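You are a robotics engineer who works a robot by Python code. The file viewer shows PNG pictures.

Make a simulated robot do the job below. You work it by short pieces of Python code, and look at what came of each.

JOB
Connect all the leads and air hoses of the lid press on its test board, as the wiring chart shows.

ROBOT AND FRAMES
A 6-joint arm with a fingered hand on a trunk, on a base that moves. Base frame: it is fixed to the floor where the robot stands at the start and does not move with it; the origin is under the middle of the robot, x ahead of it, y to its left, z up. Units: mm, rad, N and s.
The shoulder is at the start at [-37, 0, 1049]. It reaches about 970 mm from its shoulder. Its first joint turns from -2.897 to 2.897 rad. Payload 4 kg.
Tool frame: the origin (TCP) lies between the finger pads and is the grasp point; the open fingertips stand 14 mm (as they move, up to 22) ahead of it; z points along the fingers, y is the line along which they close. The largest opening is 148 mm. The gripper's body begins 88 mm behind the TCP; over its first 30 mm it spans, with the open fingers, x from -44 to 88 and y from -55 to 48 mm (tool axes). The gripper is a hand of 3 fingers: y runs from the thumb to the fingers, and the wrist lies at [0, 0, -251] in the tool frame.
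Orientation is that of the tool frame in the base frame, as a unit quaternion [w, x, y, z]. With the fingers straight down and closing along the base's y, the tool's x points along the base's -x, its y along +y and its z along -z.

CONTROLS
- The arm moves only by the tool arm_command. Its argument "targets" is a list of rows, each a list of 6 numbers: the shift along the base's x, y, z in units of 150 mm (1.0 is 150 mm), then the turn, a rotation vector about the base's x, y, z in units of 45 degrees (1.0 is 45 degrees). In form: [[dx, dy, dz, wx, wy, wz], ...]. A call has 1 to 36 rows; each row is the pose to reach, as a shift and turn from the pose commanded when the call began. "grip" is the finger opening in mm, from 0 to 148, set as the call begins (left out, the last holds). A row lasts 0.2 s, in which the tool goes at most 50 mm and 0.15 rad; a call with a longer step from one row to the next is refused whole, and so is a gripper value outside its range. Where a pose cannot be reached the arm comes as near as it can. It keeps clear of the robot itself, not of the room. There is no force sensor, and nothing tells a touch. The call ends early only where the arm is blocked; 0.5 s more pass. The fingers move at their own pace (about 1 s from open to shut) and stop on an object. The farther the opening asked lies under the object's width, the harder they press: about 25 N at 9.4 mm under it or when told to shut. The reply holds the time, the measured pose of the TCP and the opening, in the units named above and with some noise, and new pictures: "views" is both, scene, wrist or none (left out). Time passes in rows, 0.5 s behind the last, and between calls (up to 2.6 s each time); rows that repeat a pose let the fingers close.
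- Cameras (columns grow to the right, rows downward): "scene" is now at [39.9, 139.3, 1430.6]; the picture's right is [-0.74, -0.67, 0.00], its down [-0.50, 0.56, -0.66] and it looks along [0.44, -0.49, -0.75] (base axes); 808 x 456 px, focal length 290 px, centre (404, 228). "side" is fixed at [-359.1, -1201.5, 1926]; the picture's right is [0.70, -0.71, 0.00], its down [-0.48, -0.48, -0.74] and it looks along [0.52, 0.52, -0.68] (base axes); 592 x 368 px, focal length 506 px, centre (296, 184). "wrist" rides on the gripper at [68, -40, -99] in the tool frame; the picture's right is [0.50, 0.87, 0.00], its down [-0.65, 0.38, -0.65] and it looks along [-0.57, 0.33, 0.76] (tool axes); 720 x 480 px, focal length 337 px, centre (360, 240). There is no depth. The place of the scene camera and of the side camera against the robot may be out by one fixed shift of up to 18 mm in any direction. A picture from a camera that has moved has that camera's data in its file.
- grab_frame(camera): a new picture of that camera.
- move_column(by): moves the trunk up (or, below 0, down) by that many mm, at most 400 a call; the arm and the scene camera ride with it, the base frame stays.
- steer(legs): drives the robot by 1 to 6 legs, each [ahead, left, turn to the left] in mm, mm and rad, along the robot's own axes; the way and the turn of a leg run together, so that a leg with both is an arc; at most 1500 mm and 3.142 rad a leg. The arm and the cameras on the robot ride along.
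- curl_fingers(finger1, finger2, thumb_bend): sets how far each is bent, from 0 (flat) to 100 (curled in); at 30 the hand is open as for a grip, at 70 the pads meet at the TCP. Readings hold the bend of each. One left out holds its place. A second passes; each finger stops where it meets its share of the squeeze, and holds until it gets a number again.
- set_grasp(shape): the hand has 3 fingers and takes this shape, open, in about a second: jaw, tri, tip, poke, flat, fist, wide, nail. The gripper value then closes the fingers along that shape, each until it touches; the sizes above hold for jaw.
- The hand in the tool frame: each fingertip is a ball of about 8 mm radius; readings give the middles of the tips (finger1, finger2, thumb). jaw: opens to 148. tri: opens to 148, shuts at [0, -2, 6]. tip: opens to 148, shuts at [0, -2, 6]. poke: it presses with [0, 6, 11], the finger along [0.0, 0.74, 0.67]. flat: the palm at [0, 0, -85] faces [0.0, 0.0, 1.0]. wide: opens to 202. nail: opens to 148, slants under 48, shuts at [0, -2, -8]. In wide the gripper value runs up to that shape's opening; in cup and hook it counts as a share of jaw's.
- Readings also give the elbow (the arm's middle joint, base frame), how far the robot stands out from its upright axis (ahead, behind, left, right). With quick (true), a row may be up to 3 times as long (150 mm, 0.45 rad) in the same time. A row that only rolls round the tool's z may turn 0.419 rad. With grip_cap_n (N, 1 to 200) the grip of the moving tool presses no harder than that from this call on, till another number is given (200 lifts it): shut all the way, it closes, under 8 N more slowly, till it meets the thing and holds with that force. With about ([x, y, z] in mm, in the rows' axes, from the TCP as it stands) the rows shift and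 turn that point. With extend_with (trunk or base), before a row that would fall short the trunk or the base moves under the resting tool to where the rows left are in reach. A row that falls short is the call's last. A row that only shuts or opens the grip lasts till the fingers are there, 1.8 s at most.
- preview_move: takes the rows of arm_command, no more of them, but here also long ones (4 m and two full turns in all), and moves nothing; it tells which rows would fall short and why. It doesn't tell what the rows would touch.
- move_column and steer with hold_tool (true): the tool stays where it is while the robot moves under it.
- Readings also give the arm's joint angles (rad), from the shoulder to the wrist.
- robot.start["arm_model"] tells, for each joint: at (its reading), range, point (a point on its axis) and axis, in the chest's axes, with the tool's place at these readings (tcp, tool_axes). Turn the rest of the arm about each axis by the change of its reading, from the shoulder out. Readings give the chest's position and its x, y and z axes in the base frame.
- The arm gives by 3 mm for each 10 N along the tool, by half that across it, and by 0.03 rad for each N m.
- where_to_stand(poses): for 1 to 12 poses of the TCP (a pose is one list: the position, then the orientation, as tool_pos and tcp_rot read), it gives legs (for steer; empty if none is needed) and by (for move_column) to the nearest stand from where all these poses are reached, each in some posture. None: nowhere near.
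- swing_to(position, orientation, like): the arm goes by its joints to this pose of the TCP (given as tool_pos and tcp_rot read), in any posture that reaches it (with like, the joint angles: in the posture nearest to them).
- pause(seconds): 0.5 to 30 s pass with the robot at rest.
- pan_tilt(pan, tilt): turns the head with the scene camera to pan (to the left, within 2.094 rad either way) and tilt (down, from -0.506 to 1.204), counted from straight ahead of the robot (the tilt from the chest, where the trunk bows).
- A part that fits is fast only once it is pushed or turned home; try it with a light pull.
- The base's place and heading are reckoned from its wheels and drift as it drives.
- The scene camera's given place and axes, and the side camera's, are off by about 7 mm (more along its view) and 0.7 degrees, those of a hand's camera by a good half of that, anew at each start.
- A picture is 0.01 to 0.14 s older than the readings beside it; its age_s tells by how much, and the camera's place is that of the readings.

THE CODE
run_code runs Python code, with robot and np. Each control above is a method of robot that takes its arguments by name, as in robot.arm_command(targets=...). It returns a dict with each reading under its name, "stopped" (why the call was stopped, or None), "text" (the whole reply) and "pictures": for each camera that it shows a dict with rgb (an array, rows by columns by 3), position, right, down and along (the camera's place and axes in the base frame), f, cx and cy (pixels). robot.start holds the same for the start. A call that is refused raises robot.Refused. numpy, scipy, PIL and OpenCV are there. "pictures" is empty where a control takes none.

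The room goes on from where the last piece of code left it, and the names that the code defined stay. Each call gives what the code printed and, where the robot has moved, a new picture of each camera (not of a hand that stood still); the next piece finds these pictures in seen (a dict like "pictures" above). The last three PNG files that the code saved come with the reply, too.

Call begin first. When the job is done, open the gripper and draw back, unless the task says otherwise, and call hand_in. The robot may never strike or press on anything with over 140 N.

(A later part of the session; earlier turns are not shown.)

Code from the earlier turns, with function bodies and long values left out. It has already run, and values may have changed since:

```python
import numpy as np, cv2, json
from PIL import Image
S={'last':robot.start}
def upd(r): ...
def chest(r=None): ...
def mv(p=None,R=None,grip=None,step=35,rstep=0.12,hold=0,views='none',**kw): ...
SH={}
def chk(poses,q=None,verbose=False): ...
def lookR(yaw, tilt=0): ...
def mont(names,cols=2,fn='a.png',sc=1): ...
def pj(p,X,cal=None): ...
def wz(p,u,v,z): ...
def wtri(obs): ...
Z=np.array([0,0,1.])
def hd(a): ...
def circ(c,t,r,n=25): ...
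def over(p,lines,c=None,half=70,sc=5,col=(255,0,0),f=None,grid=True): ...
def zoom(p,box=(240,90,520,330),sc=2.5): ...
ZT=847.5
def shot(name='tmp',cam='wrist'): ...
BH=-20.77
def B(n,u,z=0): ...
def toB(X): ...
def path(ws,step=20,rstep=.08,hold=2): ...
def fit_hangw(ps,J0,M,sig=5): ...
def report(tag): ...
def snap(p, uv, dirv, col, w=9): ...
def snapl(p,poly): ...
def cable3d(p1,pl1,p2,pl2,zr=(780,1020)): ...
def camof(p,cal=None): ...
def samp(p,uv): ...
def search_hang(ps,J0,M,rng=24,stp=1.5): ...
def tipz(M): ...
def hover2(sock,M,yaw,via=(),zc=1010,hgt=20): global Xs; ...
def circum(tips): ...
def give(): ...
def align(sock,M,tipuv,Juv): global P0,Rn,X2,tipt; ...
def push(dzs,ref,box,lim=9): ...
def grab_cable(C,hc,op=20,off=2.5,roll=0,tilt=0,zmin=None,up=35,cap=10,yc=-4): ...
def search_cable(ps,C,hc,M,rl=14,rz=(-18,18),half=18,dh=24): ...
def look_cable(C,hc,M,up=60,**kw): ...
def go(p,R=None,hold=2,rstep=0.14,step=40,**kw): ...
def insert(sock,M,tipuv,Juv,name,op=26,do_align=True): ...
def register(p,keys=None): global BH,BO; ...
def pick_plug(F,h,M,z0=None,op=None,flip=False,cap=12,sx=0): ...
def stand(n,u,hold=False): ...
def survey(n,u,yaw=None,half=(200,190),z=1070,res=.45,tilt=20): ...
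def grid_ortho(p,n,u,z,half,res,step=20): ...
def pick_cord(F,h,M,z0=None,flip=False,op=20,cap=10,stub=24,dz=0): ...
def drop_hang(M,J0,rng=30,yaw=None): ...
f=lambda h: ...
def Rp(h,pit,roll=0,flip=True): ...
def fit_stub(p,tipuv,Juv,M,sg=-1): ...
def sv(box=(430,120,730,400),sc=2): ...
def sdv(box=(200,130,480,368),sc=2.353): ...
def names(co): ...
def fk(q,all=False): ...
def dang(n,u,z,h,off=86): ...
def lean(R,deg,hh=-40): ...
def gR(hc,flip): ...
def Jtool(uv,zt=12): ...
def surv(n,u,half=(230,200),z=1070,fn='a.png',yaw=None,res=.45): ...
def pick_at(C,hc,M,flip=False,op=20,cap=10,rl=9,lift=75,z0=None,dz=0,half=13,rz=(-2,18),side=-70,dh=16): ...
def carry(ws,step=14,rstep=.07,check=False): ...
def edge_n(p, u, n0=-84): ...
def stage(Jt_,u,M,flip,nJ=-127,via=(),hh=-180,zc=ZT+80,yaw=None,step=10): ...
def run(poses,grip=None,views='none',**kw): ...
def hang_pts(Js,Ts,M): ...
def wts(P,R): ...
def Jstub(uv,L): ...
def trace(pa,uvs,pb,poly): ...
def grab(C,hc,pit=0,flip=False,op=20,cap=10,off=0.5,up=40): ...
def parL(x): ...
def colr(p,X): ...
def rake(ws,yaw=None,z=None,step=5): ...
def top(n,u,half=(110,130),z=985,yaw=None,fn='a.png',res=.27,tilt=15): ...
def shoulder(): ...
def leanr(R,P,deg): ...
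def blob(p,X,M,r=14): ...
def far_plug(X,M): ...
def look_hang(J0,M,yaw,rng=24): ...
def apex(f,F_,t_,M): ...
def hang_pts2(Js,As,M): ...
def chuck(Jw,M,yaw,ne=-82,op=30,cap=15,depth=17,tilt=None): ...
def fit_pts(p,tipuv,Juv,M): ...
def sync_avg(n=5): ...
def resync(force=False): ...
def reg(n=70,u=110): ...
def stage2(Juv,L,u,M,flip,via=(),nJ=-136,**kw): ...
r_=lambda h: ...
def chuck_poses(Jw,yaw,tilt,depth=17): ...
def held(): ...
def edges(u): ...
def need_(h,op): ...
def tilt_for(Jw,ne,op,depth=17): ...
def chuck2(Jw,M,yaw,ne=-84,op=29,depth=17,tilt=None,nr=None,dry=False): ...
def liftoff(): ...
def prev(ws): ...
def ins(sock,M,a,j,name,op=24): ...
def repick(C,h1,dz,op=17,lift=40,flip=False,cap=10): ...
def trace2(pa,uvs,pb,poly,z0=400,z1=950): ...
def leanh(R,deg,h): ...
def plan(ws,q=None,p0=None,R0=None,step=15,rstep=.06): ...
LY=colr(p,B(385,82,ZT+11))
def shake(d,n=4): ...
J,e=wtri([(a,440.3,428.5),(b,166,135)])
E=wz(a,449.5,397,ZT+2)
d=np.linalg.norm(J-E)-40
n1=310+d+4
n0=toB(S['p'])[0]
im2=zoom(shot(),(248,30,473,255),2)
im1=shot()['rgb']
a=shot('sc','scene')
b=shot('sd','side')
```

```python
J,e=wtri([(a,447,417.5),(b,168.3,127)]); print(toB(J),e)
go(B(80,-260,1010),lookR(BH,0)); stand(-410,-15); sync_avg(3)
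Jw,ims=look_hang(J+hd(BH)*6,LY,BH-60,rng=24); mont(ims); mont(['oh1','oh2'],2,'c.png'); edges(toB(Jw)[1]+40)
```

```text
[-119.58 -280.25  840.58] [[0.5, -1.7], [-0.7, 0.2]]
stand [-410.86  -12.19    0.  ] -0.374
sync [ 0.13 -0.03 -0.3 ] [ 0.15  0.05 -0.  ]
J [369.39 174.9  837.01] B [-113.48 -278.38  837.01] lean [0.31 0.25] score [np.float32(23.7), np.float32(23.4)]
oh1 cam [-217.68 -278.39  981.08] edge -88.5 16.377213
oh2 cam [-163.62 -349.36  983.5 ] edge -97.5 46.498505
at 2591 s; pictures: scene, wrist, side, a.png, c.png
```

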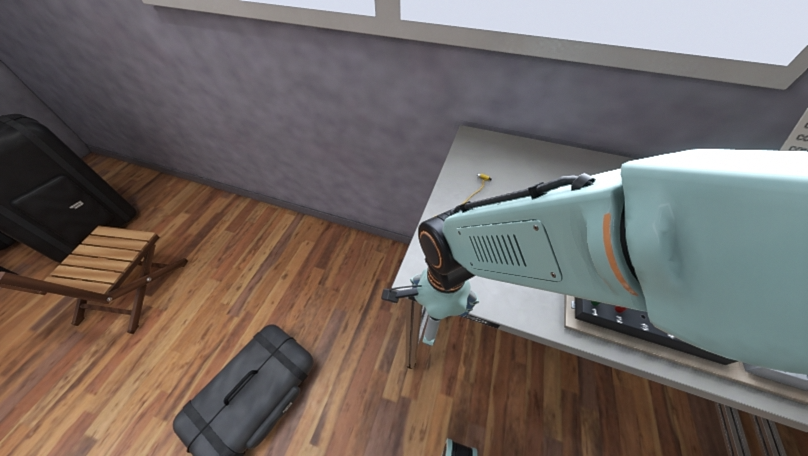

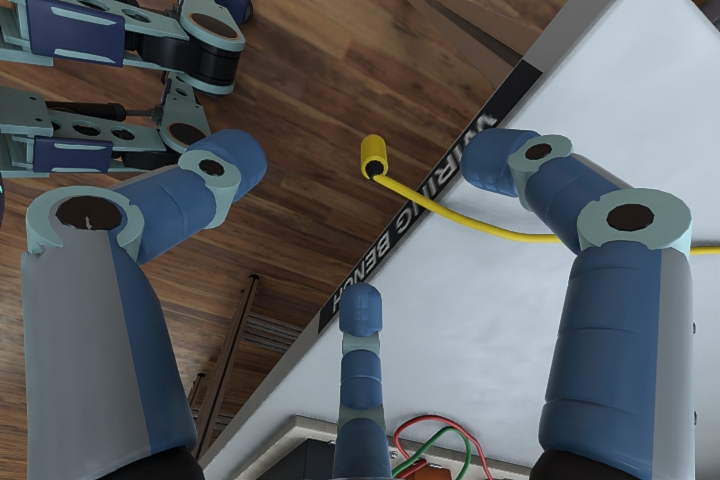

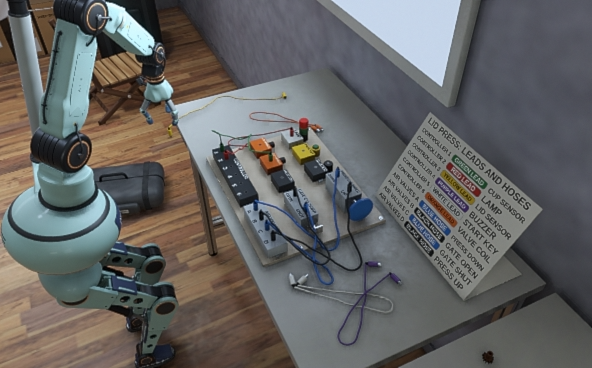

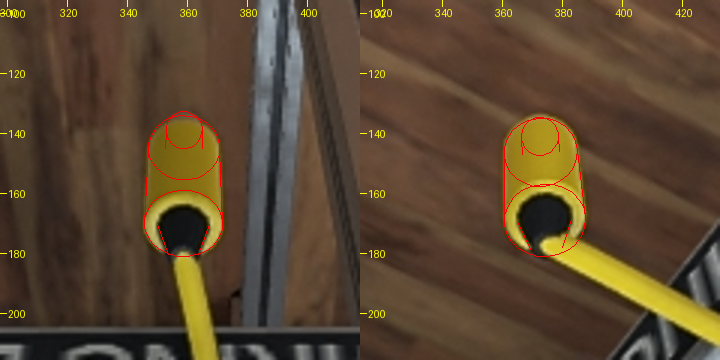

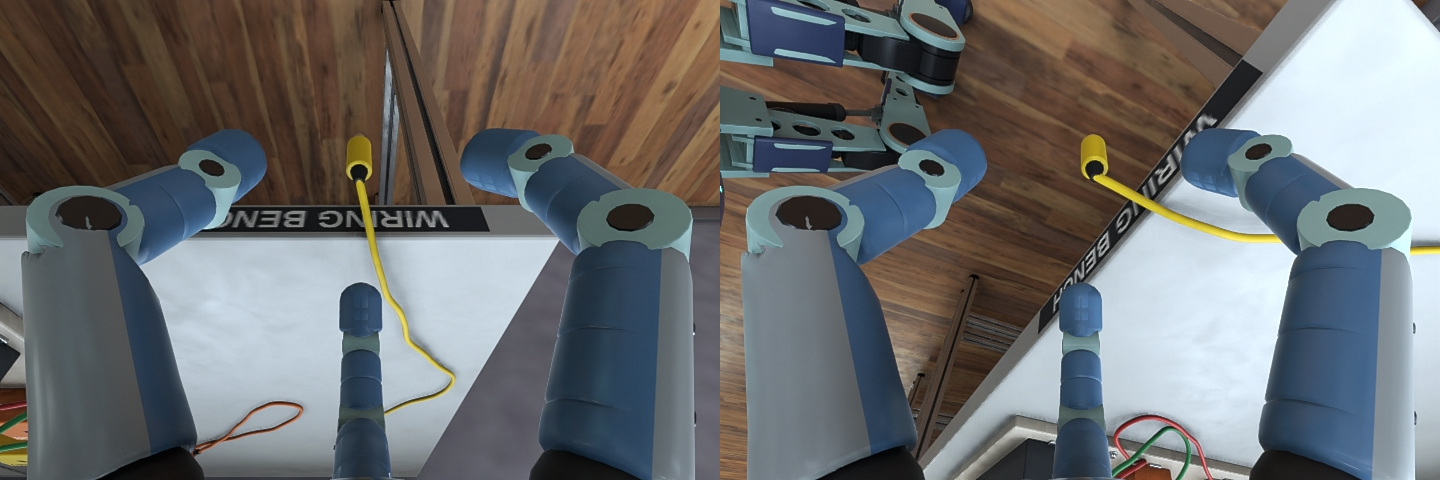

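```python
print(toB(wz(SH['oh1'],420,237,ZT)))
chuck2(Jw,LY,BH-55,ne=-85,op=28); liftoff()
im=hover2('lid',LY,BH+30,via=[(B(20,-220,985),BH-30),(B(110,-100,1005),BH+10)],zc=975); Image.fromarray(im).save('a.png')
```

```text
[ -82.22 -312.69  847.5 ]
dist 28.5 below 27 tilt 8
ik (np.float64(0.37400566630401855), np.float64(0.10884827006287201), array([-0.74,  0.34,  0.  ,  2.19, -0.54,  0.43,  1.12]))
give [-0.96 -0.25 -0.33]
[[10.4, 5.2, 4.1], [-10.2, 5.2, 4.1], [-0.6, -14.0, 4.0]] 15.7 centre [ 0.1  -1.65]
[[10.4, 5.2, 4.1], [-10.2, 5.2, 4.1], [-0.6, -14.0, 4.0]]
t 2609.0 pos [ 484.9 -187.2  945.5] err [ 0.48  0.09 -0.3 ] rerr [-0.45  0.08 -0.14] g 15.8 q [0.051, 0.452, 0.0, 1.438, 0.002, 1.07, -1.625]
[[10.4, 5.2, 4.1], [-8.9, 5.3, 4.3], [-0.6, -14.0, 4.0]]
socket vs map [-0.1 -3.7  0. ] 55
at 2609 s; pictures: scene, wrist, side, b.png, a.png
```

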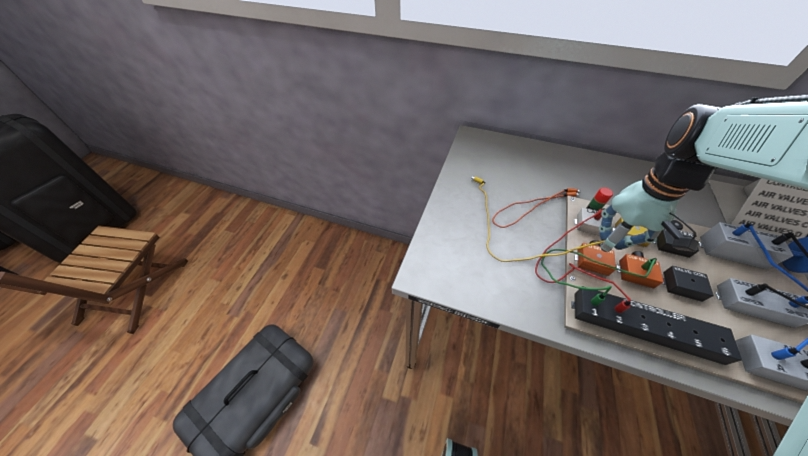

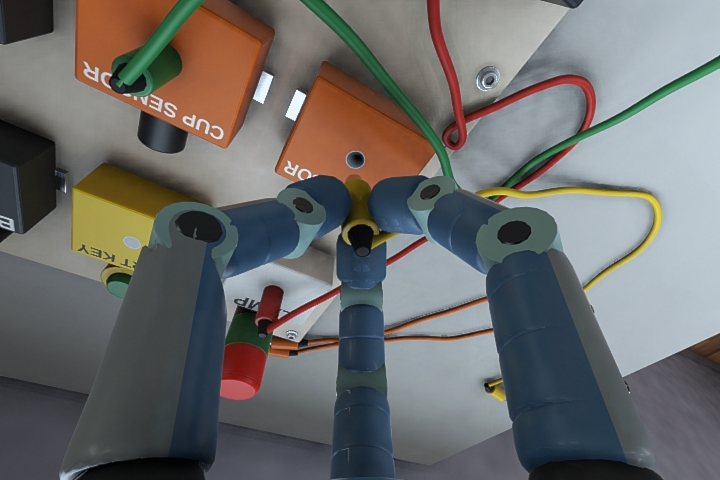

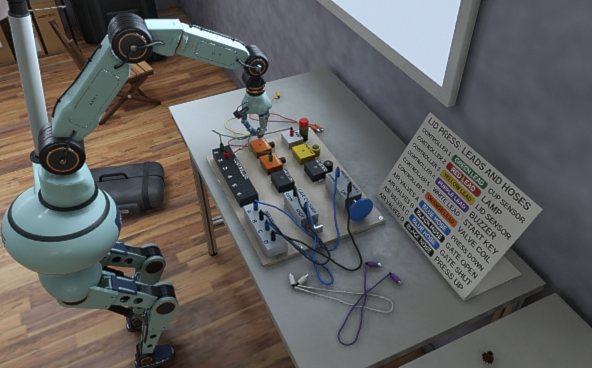

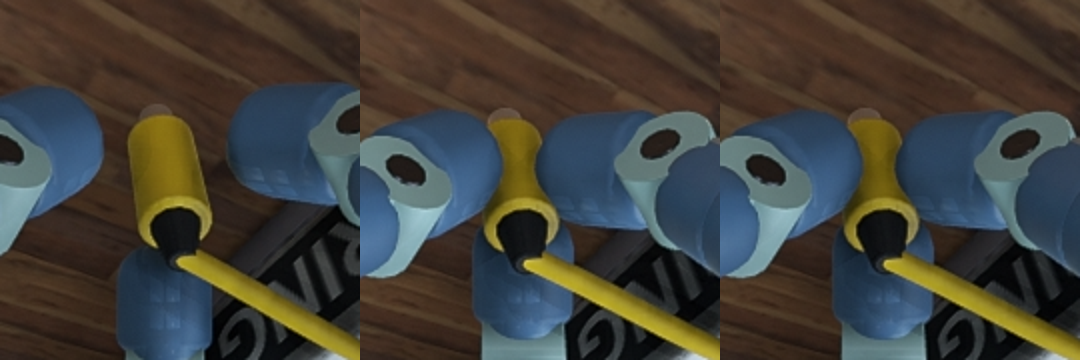

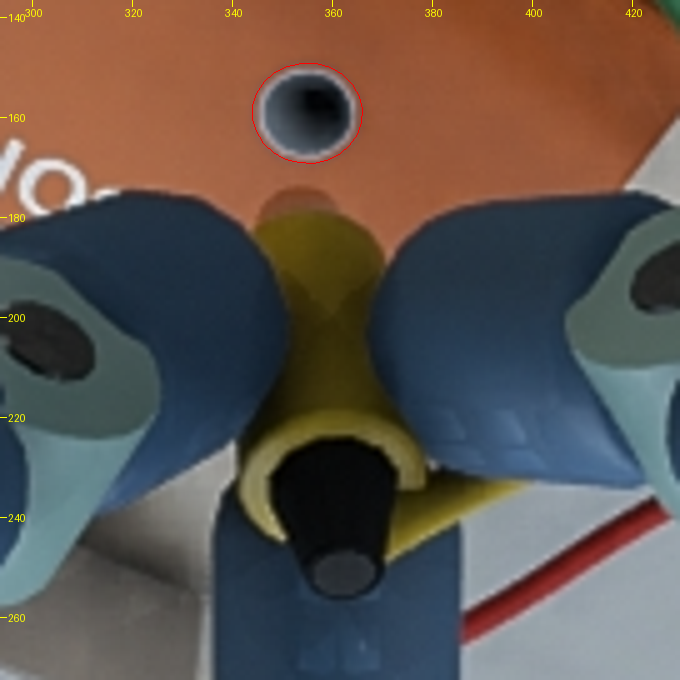

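```python
ins('lid',LY,(355,178.3),(362.2,251),'yellow')
```

```text
chuck [ 0.28 -2.64 16.25  5.07 -0.05] c0 [ 0.71 -2.  ] tip [ 0.26 -5.04 34.45] cost 0.4
again [ 0.7 -0.1  0. ] 45
-1:-1.0/0.0 -4:-2.9/1.1 -7:-5.2/1.8 -10:-6.0/4.0 -13:-10.1/2.9 -16:-12.0/4.0 -18.5:-12.2/6.3 -21:-12.0/9.0 cone [-0.2  4.8] centre [-0.3  -2.41]
pull: give -0.7 cone [-0.8 -0.2]
seated face vs socket [0.14 0.11 0.11]
{'A': 'blue1', 'down': 'blue1', 'C': 'blue2', 'shut': 'blue2', 'up': 'black1', 'D': 'black1', 'open': 'black2', 'B': 'black2', 'lamp': 'red', 'c2': 'red', 'c1': 'green', 'cup': 'green', 'lid': 'yellow'}
at 2628 s; pictures: scene, wrist, side, b.png, a.png
```

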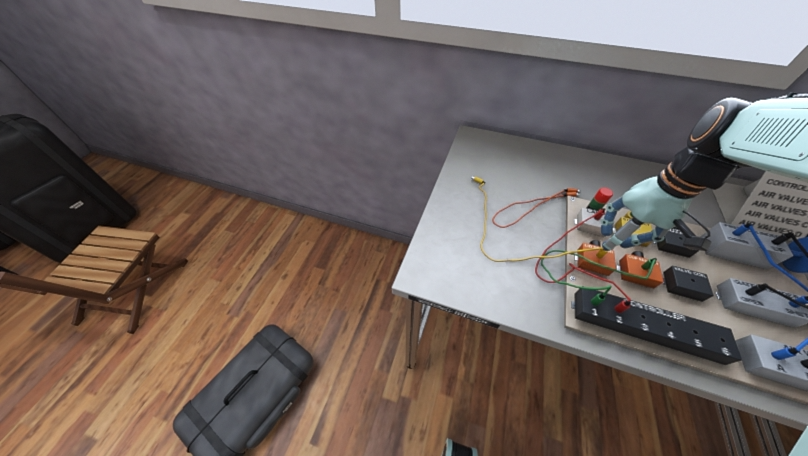

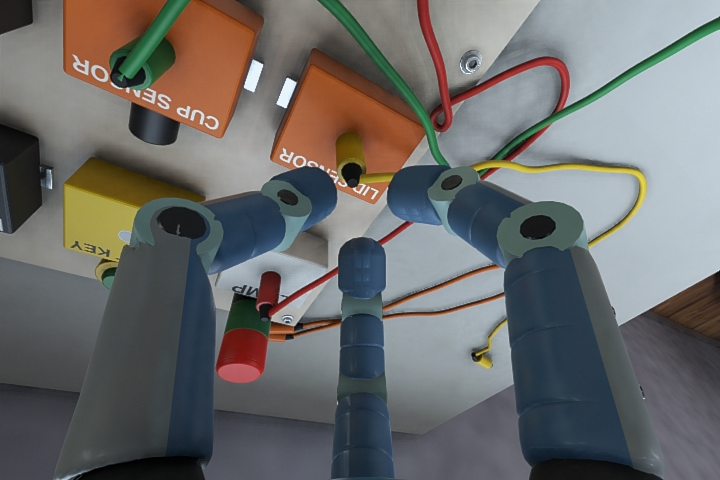

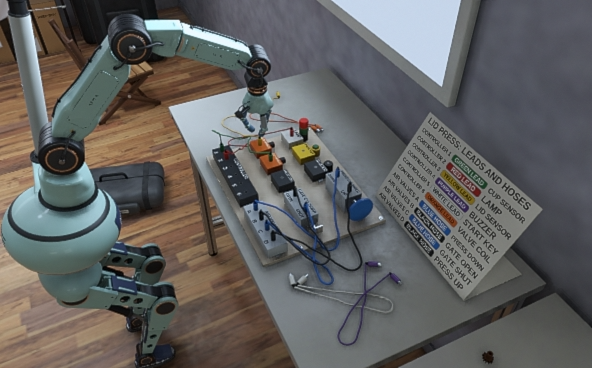

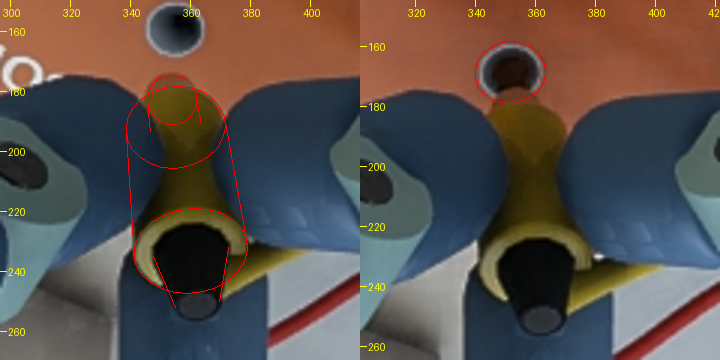

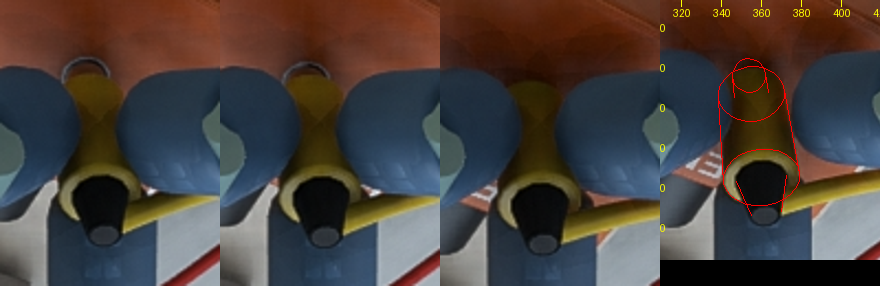

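```python
mv(np.r_[S['p'][:2],1040],step=15); go(B(60,-100,1050),lookR(BH,0)); stand(-260,-90); sync_avg(3); reg(n=150,u=140)
p=top(270,-270,half=(130,150),res=.3)
```

```text
stand [-259.19  -93.91    0.  ] -0.383
sync [ 0.9 -0.4 -0.1] [-0.1   0.05 -0.  ]
sync [-1.08 -0.57 -2.3 ] [ 0.12 -0.17  0.02]
register 2 shift [-1.  -2.7] turn -0.09
at 2645 s; pictures: scene, wrist, side, a.png
```

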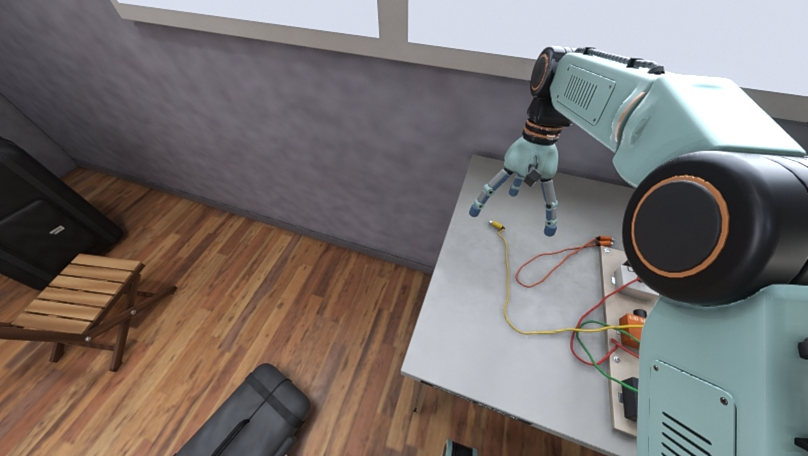

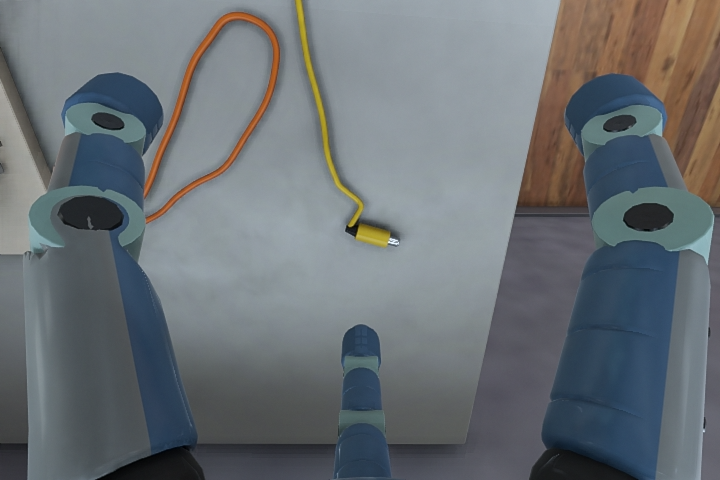

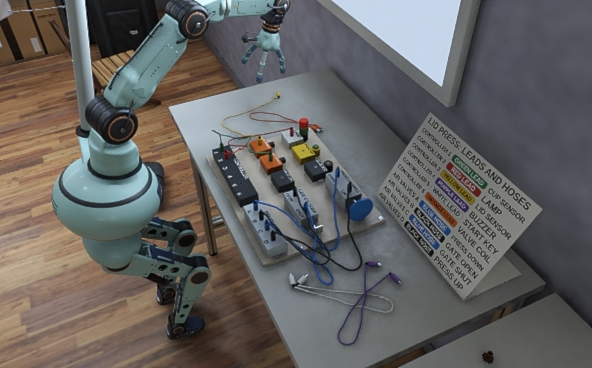

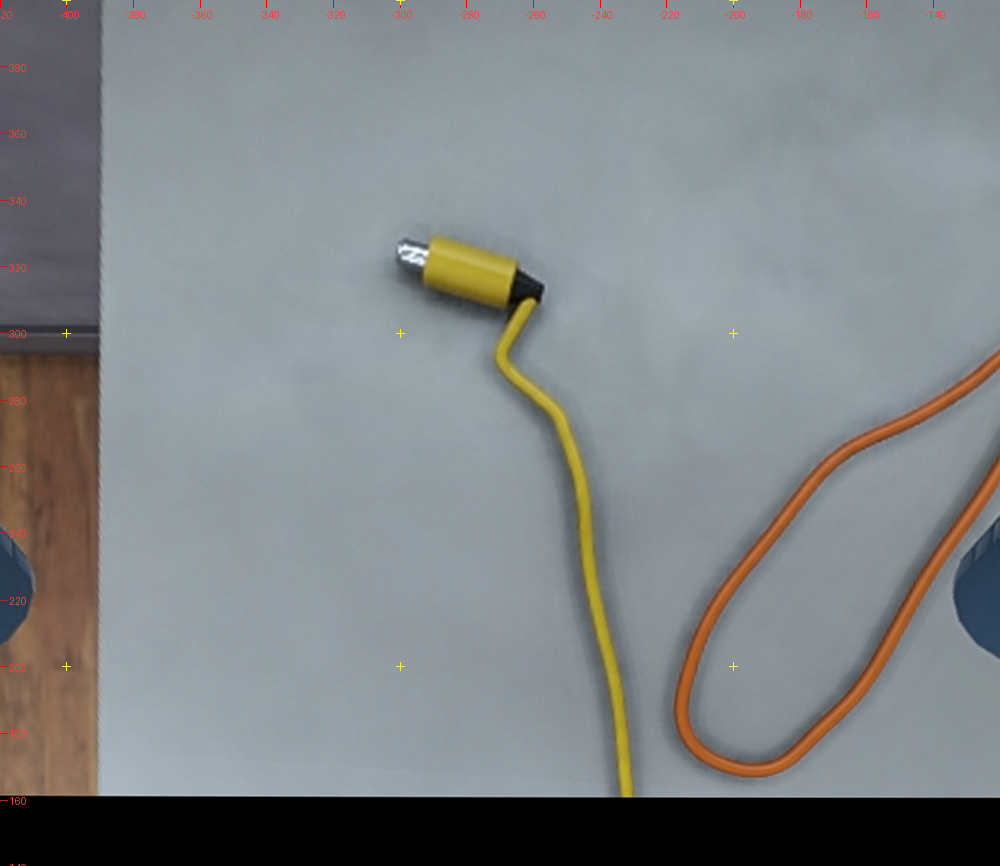

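```python
C=wz(p,338,183.5,ZT+2.3); print(toB(C))
go(C+Z*70,gR(BH+33,False),grip=60,hold=4); resync(); q=shot('k2'); im=over(q,[circ(C,Z,2.2)],half=70,sc=4); Image.fromarray(im).save('c.png')
repick(C,BH+33,-1.8,lift=65)
```

```text
[ 275.98 -252.41  849.8 ]
give [-0.53  0.26  1.89] [[13.9, 7.8, 6.3], [-14.7, 8.9, 5.4], [-0.2, -17.0, 5.9]]
give [-0.28  0.91  3.49] [[4.0, 3.0, 6.7], [-6.3, 3.0, 7.3], [0.5, -5.3, 7.1]]
tip radii [4.74 6.98 4.61]
at 2658 s; pictures: scene, wrist, side, c.png, b.png
```

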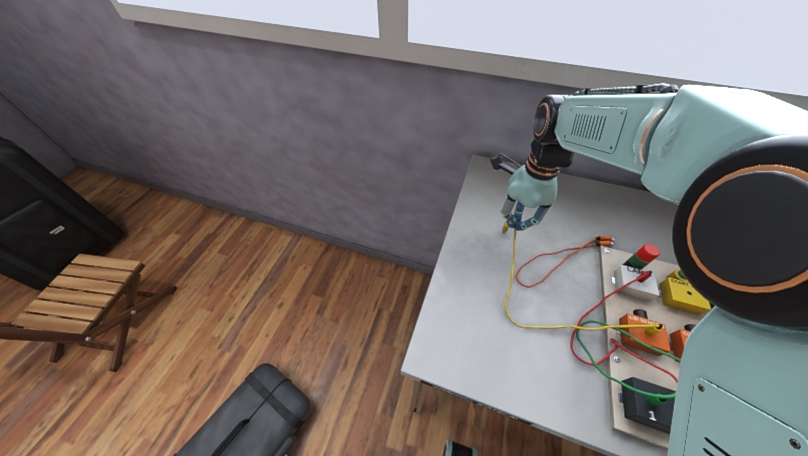

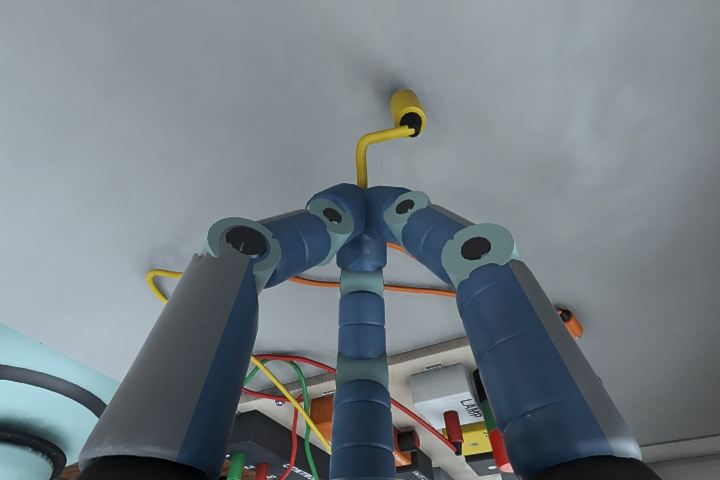

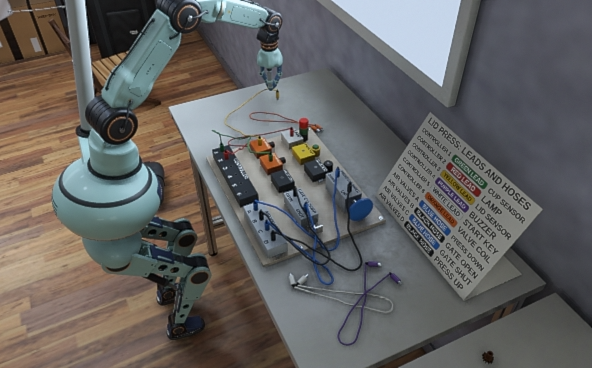

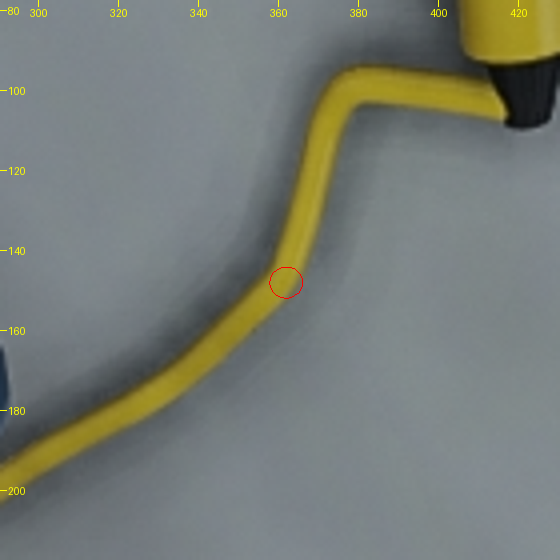

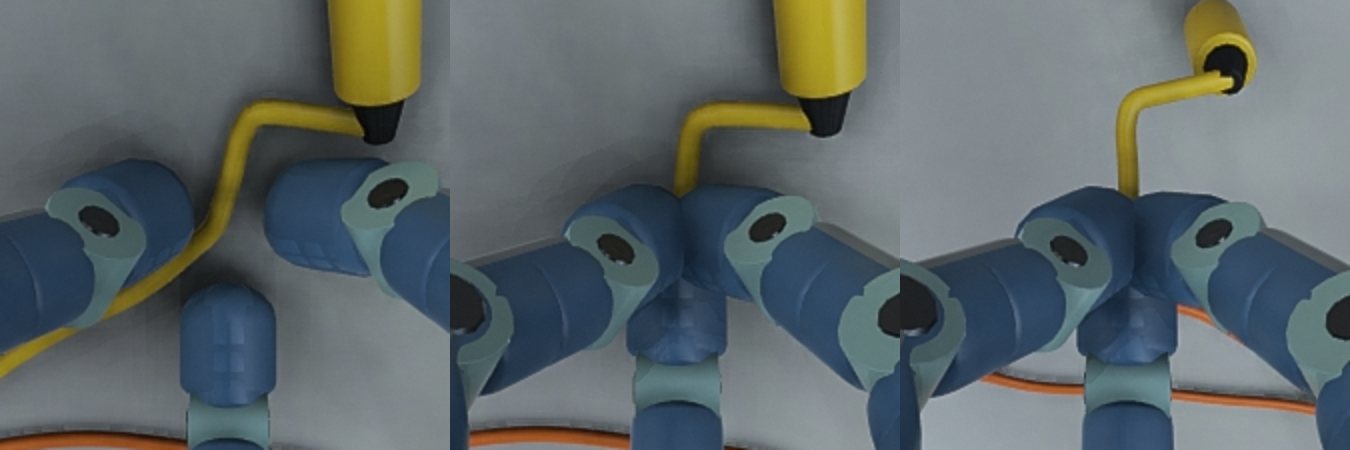

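```python
carry([(B(245,-305,ZT+85),gR(BH+80,False)),(B(150,-335,ZT+85),gR(BH+130,False)),(B(50,-315,ZT+85),gR(BH+160,False))],step=9)
stand(-420,-10,hold=True); sync_avg(3)
carry([(B(-40,-280,ZT+80),gR(BH+170,False)),(B(-97,-262,ZT+72),gR(BH+172,False)),(B(-97,-262,ZT+21),gR(BH+172,False))],step=7)
Image.fromarray(sdv((140,70,290,190),6)).save('b.png')
```

```text
tip radii [4.02 7.98 4.24]
stand [-424.42   -6.79    0.  ] -0.386
sync [-0.4  -0.03  0.2 ] [-0. -0. -0.]
tip radii [4.02 8.29 4.24]
at 2682 s; pictures: scene, wrist, side, b.png
```

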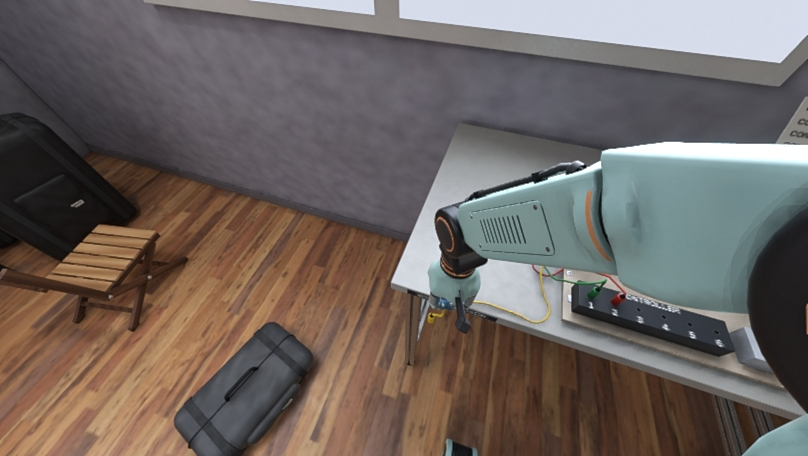

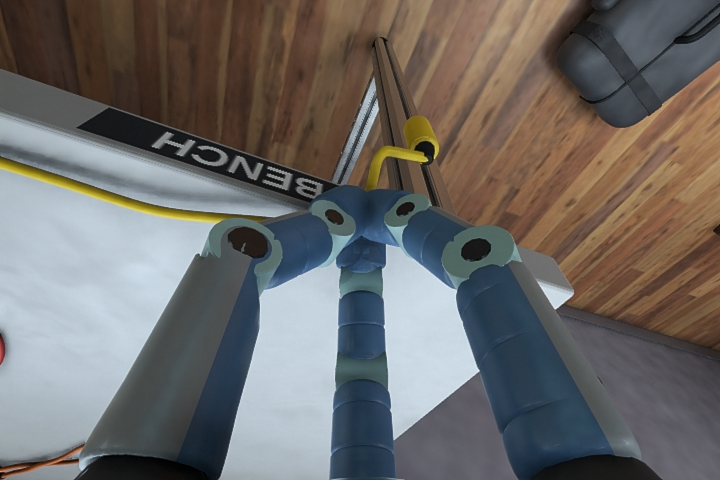

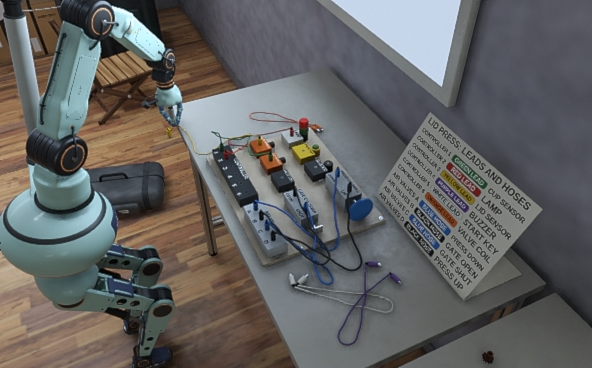

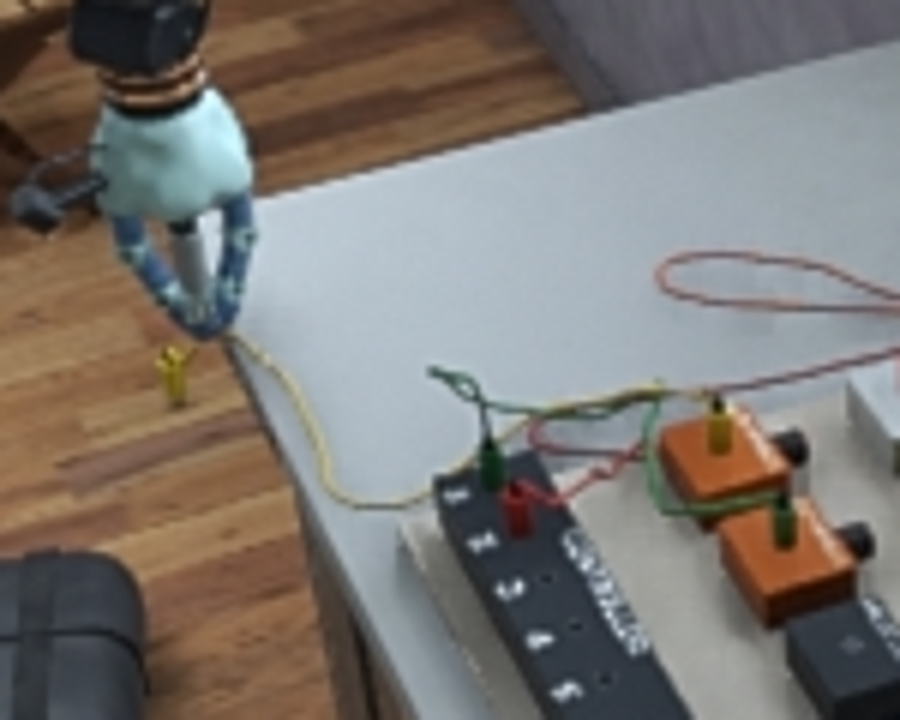

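```python
carry([(B(-135,-262,ZT+30),S['R'])],step=8); stand(-585,-10,hold=True); sync_avg(3)
R1=leanh(gR(BH+172,False),12,BH+160)
ws=[(B(-160,-235,800),gR(BH+172,False)),(B(-155,-170,715),R1),(B(-135,-115,672),R1)]; print(chk(plan(ws))); t=prev(ws)
carry(ws[:2],step=8); Image.fromarray(sdv((140,90,290,260),5)).save('b.png'); Image.fromarray(sv((440,140,680,380),3.5)).save('a.png')
```

```text
tip radii [4.02 8.29 4.24]
stand [-583.96  -10.99    0.  ] -0.383
sync [-0.3 -0.8 -1.3] [-0.    0.    0.11]
(np.float64(0.5951410589573394), np.float64(0.17606774001260272), array([-0.27,  0.77,  0.  ,  1.93, -1.04,  0.19, -0.16]))
every row is in reach
fingertips at the last pose, as now bent (base frame): [[292.0, 34.0, 666.0], [300.0, 29.0, 665.0], [290.0, 26.0, 667.0]]
tip radii [4.02 8.29 4.24]
at 2698 s; pictures: scene, wrist, side, b.png, a.png
```

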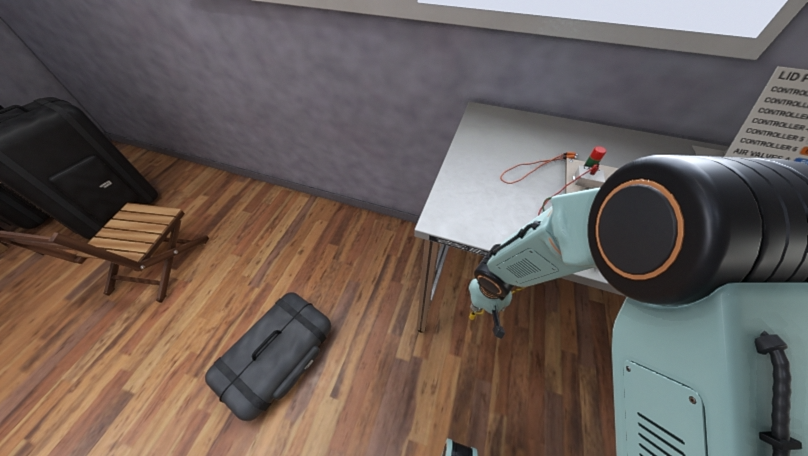

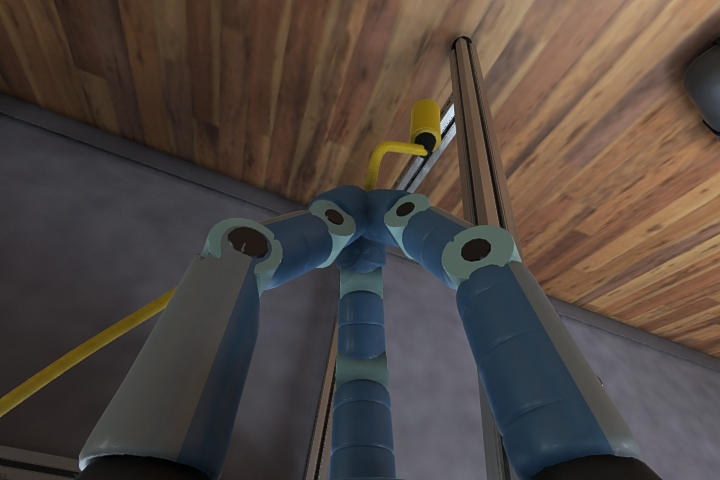

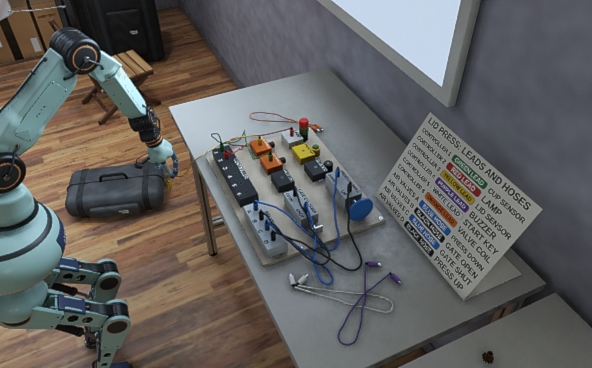

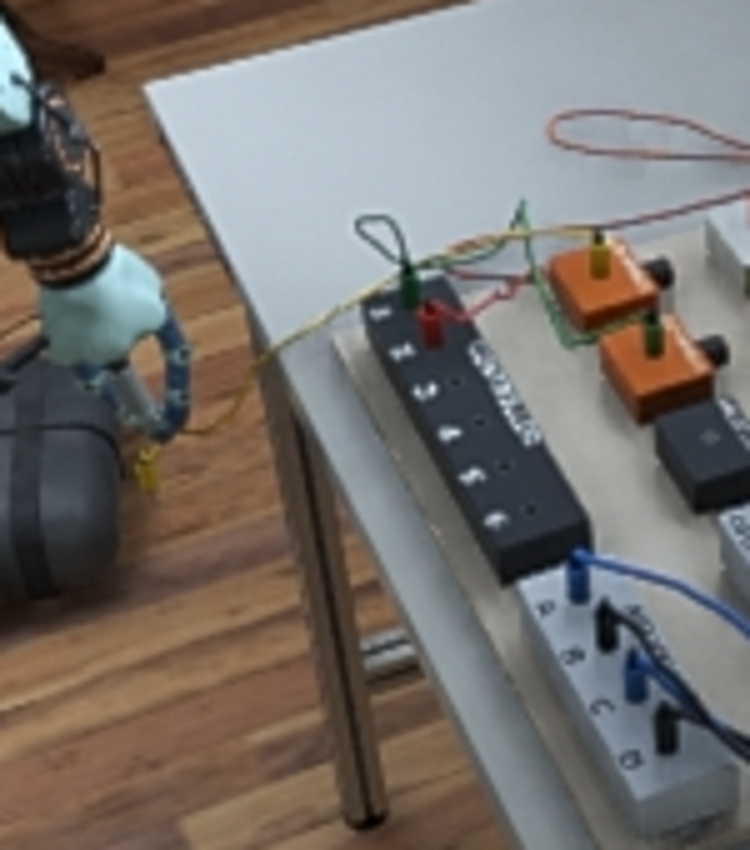

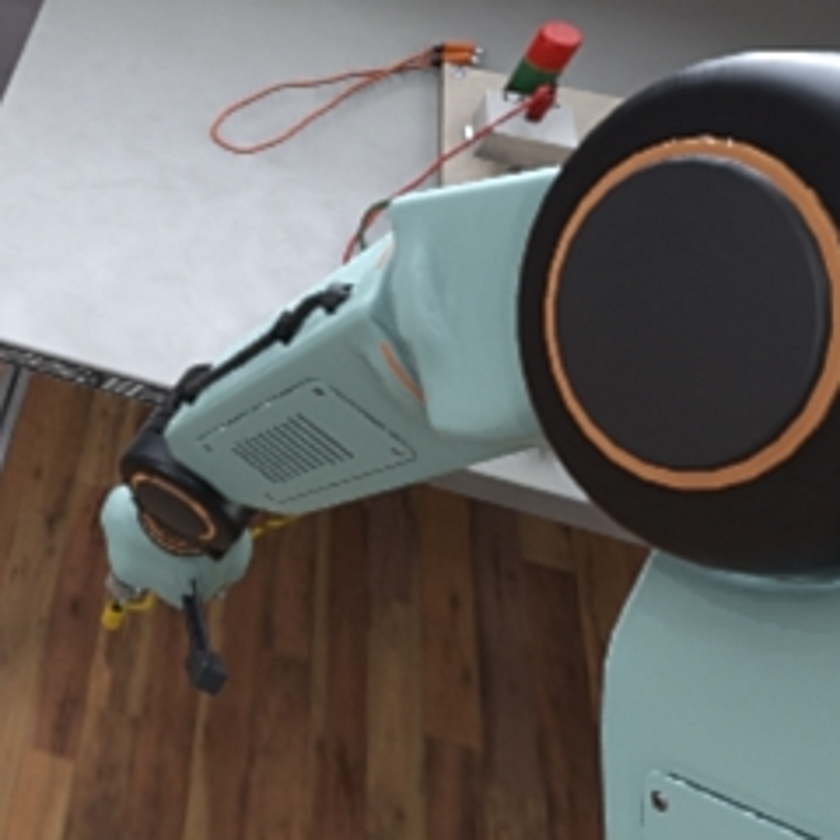

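```python
carry([(B(-138,-125,672),R1)],step=8); mv(grip=30,hold=3); mv(grip=110,hold=6); im0=shot()['rgb']
run(path([(B(-205,-175,700),R1),(B(-270,-200,790),lookR(BH-35,0))],step=15,hold=3)); upd(robot.pause(seconds=8)); sync_avg(3); pa=shot('d1')
go(B(-255,40,760),lookR(BH+40,0),grip=130,hold=5); resync(); pb=shot('d2')
Xg=B(-100,-90,680); mont([over(pa,[],c=tuple(pj(pa,Xg)),half=130,sc=3),over(pb,[],c=tuple(pj(pb,Xg)),half=130,sc=3)]); Image.fromarray(im0).save('b.png')
```

```text
tip radii [4.02 8.29 4.24]
sync [-0.69 -0.47  0.8 ] [0.32 0.01 0.12]
at 2722 s; pictures: scene, wrist, side, a.png, b.png
```

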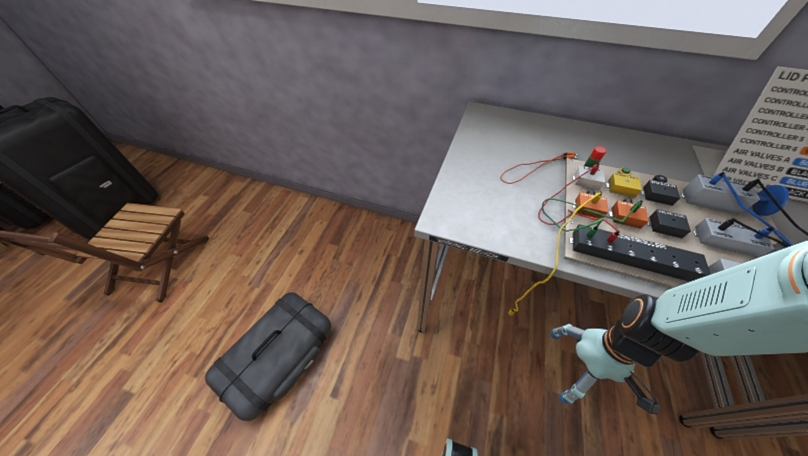

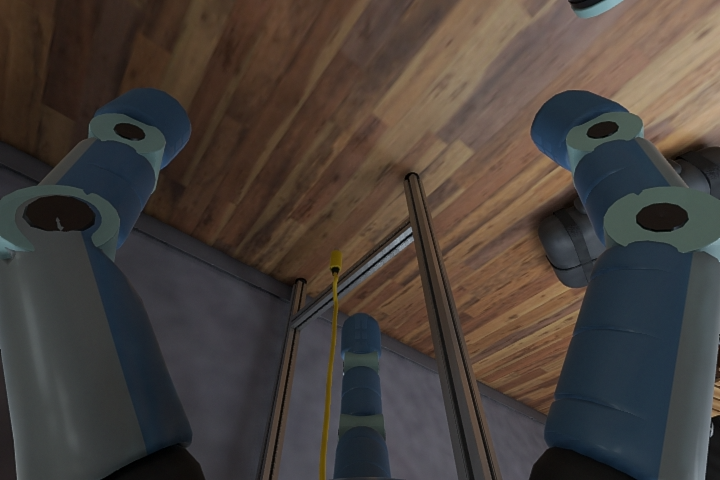

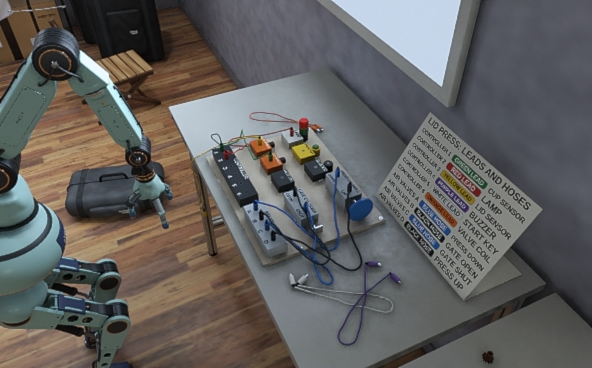

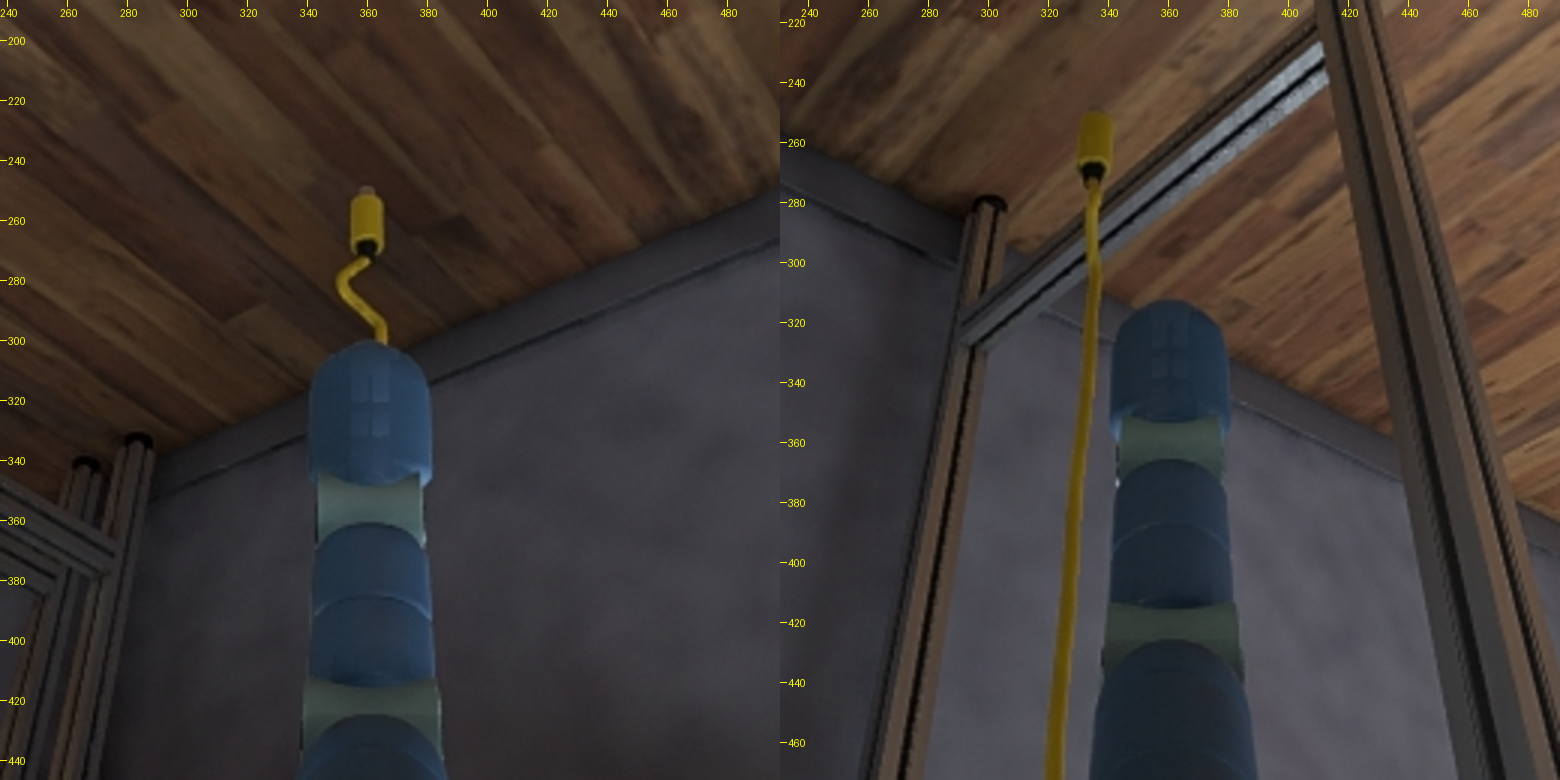

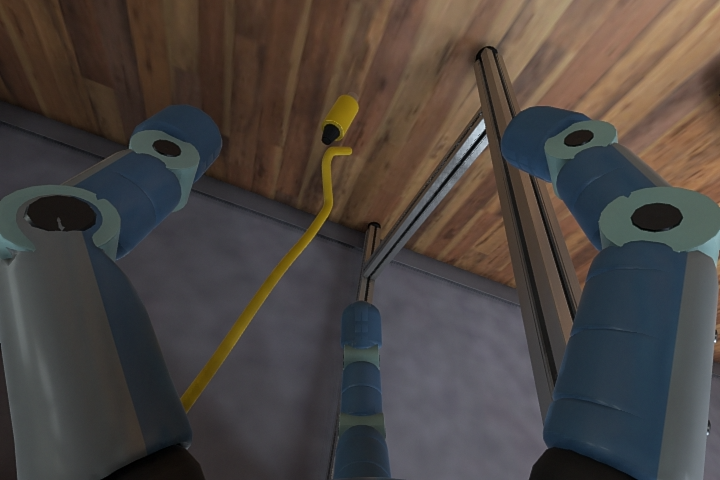

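```python
Jw,e=wtri([(pa,360,273),(pb,334.7,274)]); print('J',toB(Jw),e)
trace2(pa,[(351,281),(364.5,295)],pb,[(334.7,274),(334,281),(335.5,300),(333,340)])
a=shot('sc','scene'); Image.fromarray(over(a,[],c=(545,270),half=70,sc=6)).save('a.png')
cord=trace2(pb,[(333,340),(329,380),(325,420),(322,460)],a,[(514,311),(522,296),(531,287),(545,280),(556,268),(558,250)],z0=550,z1=850)
for yw,th,tl in ((-15,120,27),(-15,140,27),(-45,150,27),(-30,150,27),(-60,180,27)):
    R=leanh(lookR(BH+yw,0),tl,BH+th); ax=R[:,2]; G=Jw-Z*18-ax*7.5; gap=R@np.array([-.866,-.5,0])
    ws=[(B(-270,-170,780),lookR(BH+yw,0)),(G-ax*60-gap*60,R),(G,R)]
    c=chk(plan(ws)); t_,Rt,pts,axs=fk(c[2],True); cc,C_=chest()
    print(yw,th,'%.2f %.2f'%c[:2],c[2].round(2),'elbow',toB(cc+C_@pts[3]).round(),'wrist',toB(cc+C_@pts[5]).round(),'cord in tool',[(R.T@(x-G)).round() for x in cord])
```

```text
J [-81.03 -67.23 590.01] [[-0.0, -0.0], [-0.0, 0.0]]
(351, 281) [-90.89 -60.57 607.5 ] 0.2
(364.5, 295) [-79.05 -71.98 627.  ] 0.0
(333, 340) [-87.33 -66.25 679.5 ] 0.1
(329, 380) [-88.87 -63.67 719.5 ] 0.1
(325, 420) [-92.05 -60.25 753.  ] 0.1
(322, 460) [-98.22 -55.83 781.5 ] 0.1
-15 120 0.26 0.13 [-0.3   1.11  0.    1.57 -1.27  0.54  0.69] elbow [-266. -113. 1121.] wrist [-140. -169.  802.] cord in tool [array([-44., -18., -89.]), array([ -62.,  -25., -124.]), array([ -76.,  -34., -154.]), array([ -88.,  -45., -179.])]
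-15 140 0.26 0.13 [-0.27  1.07  0.    1.71 -1.79  0.44  1.22] elbow [-266. -101. 1134.] wrist [-171. -143.  802.] cord in tool [array([-45.,  -1., -90.]), array([ -64.,   -2., -126.]), array([ -79.,   -6., -156.]), array([ -91.,  -12., -182.])]
-45 150 0.26 0.14 [-0.24  1.06  0.    1.76 -2.09  0.41  2.03] elbow [-265.  -92. 1138.] wrist [-183. -126.  802.] cord in tool [array([-34.,  29., -91.]), array([ -49.,   39., -126.]), array([ -62.,   46., -157.]), array([ -75.,   48., -183.])]
-30 150 0.26 0.15 [-0.24  1.06  0.    1.76 -2.09  0.41  1.76] elbow [-265.  -92. 1138.] wrist [-182. -126.  802.] cord in tool [array([-40.,  19., -91.]), array([ -58.,   25., -126.]), array([ -72.,   28., -157.]), array([ -85.,   27., -183.])]
-60 180 -0.09 0.32 [-0.13  1.04  0.    1.85 -2.95  0.4   3.06] elbow [-260.  -52. 1144.] wrist [-198.  -67.  802.] cord in tool [array([ -1.,  43., -91.]), array([  -4.,   60., -127.]), array([  -7.,   72., -159.]), array([ -11.,   80., -187.])]
at 2722 s; pictures: a.png
```

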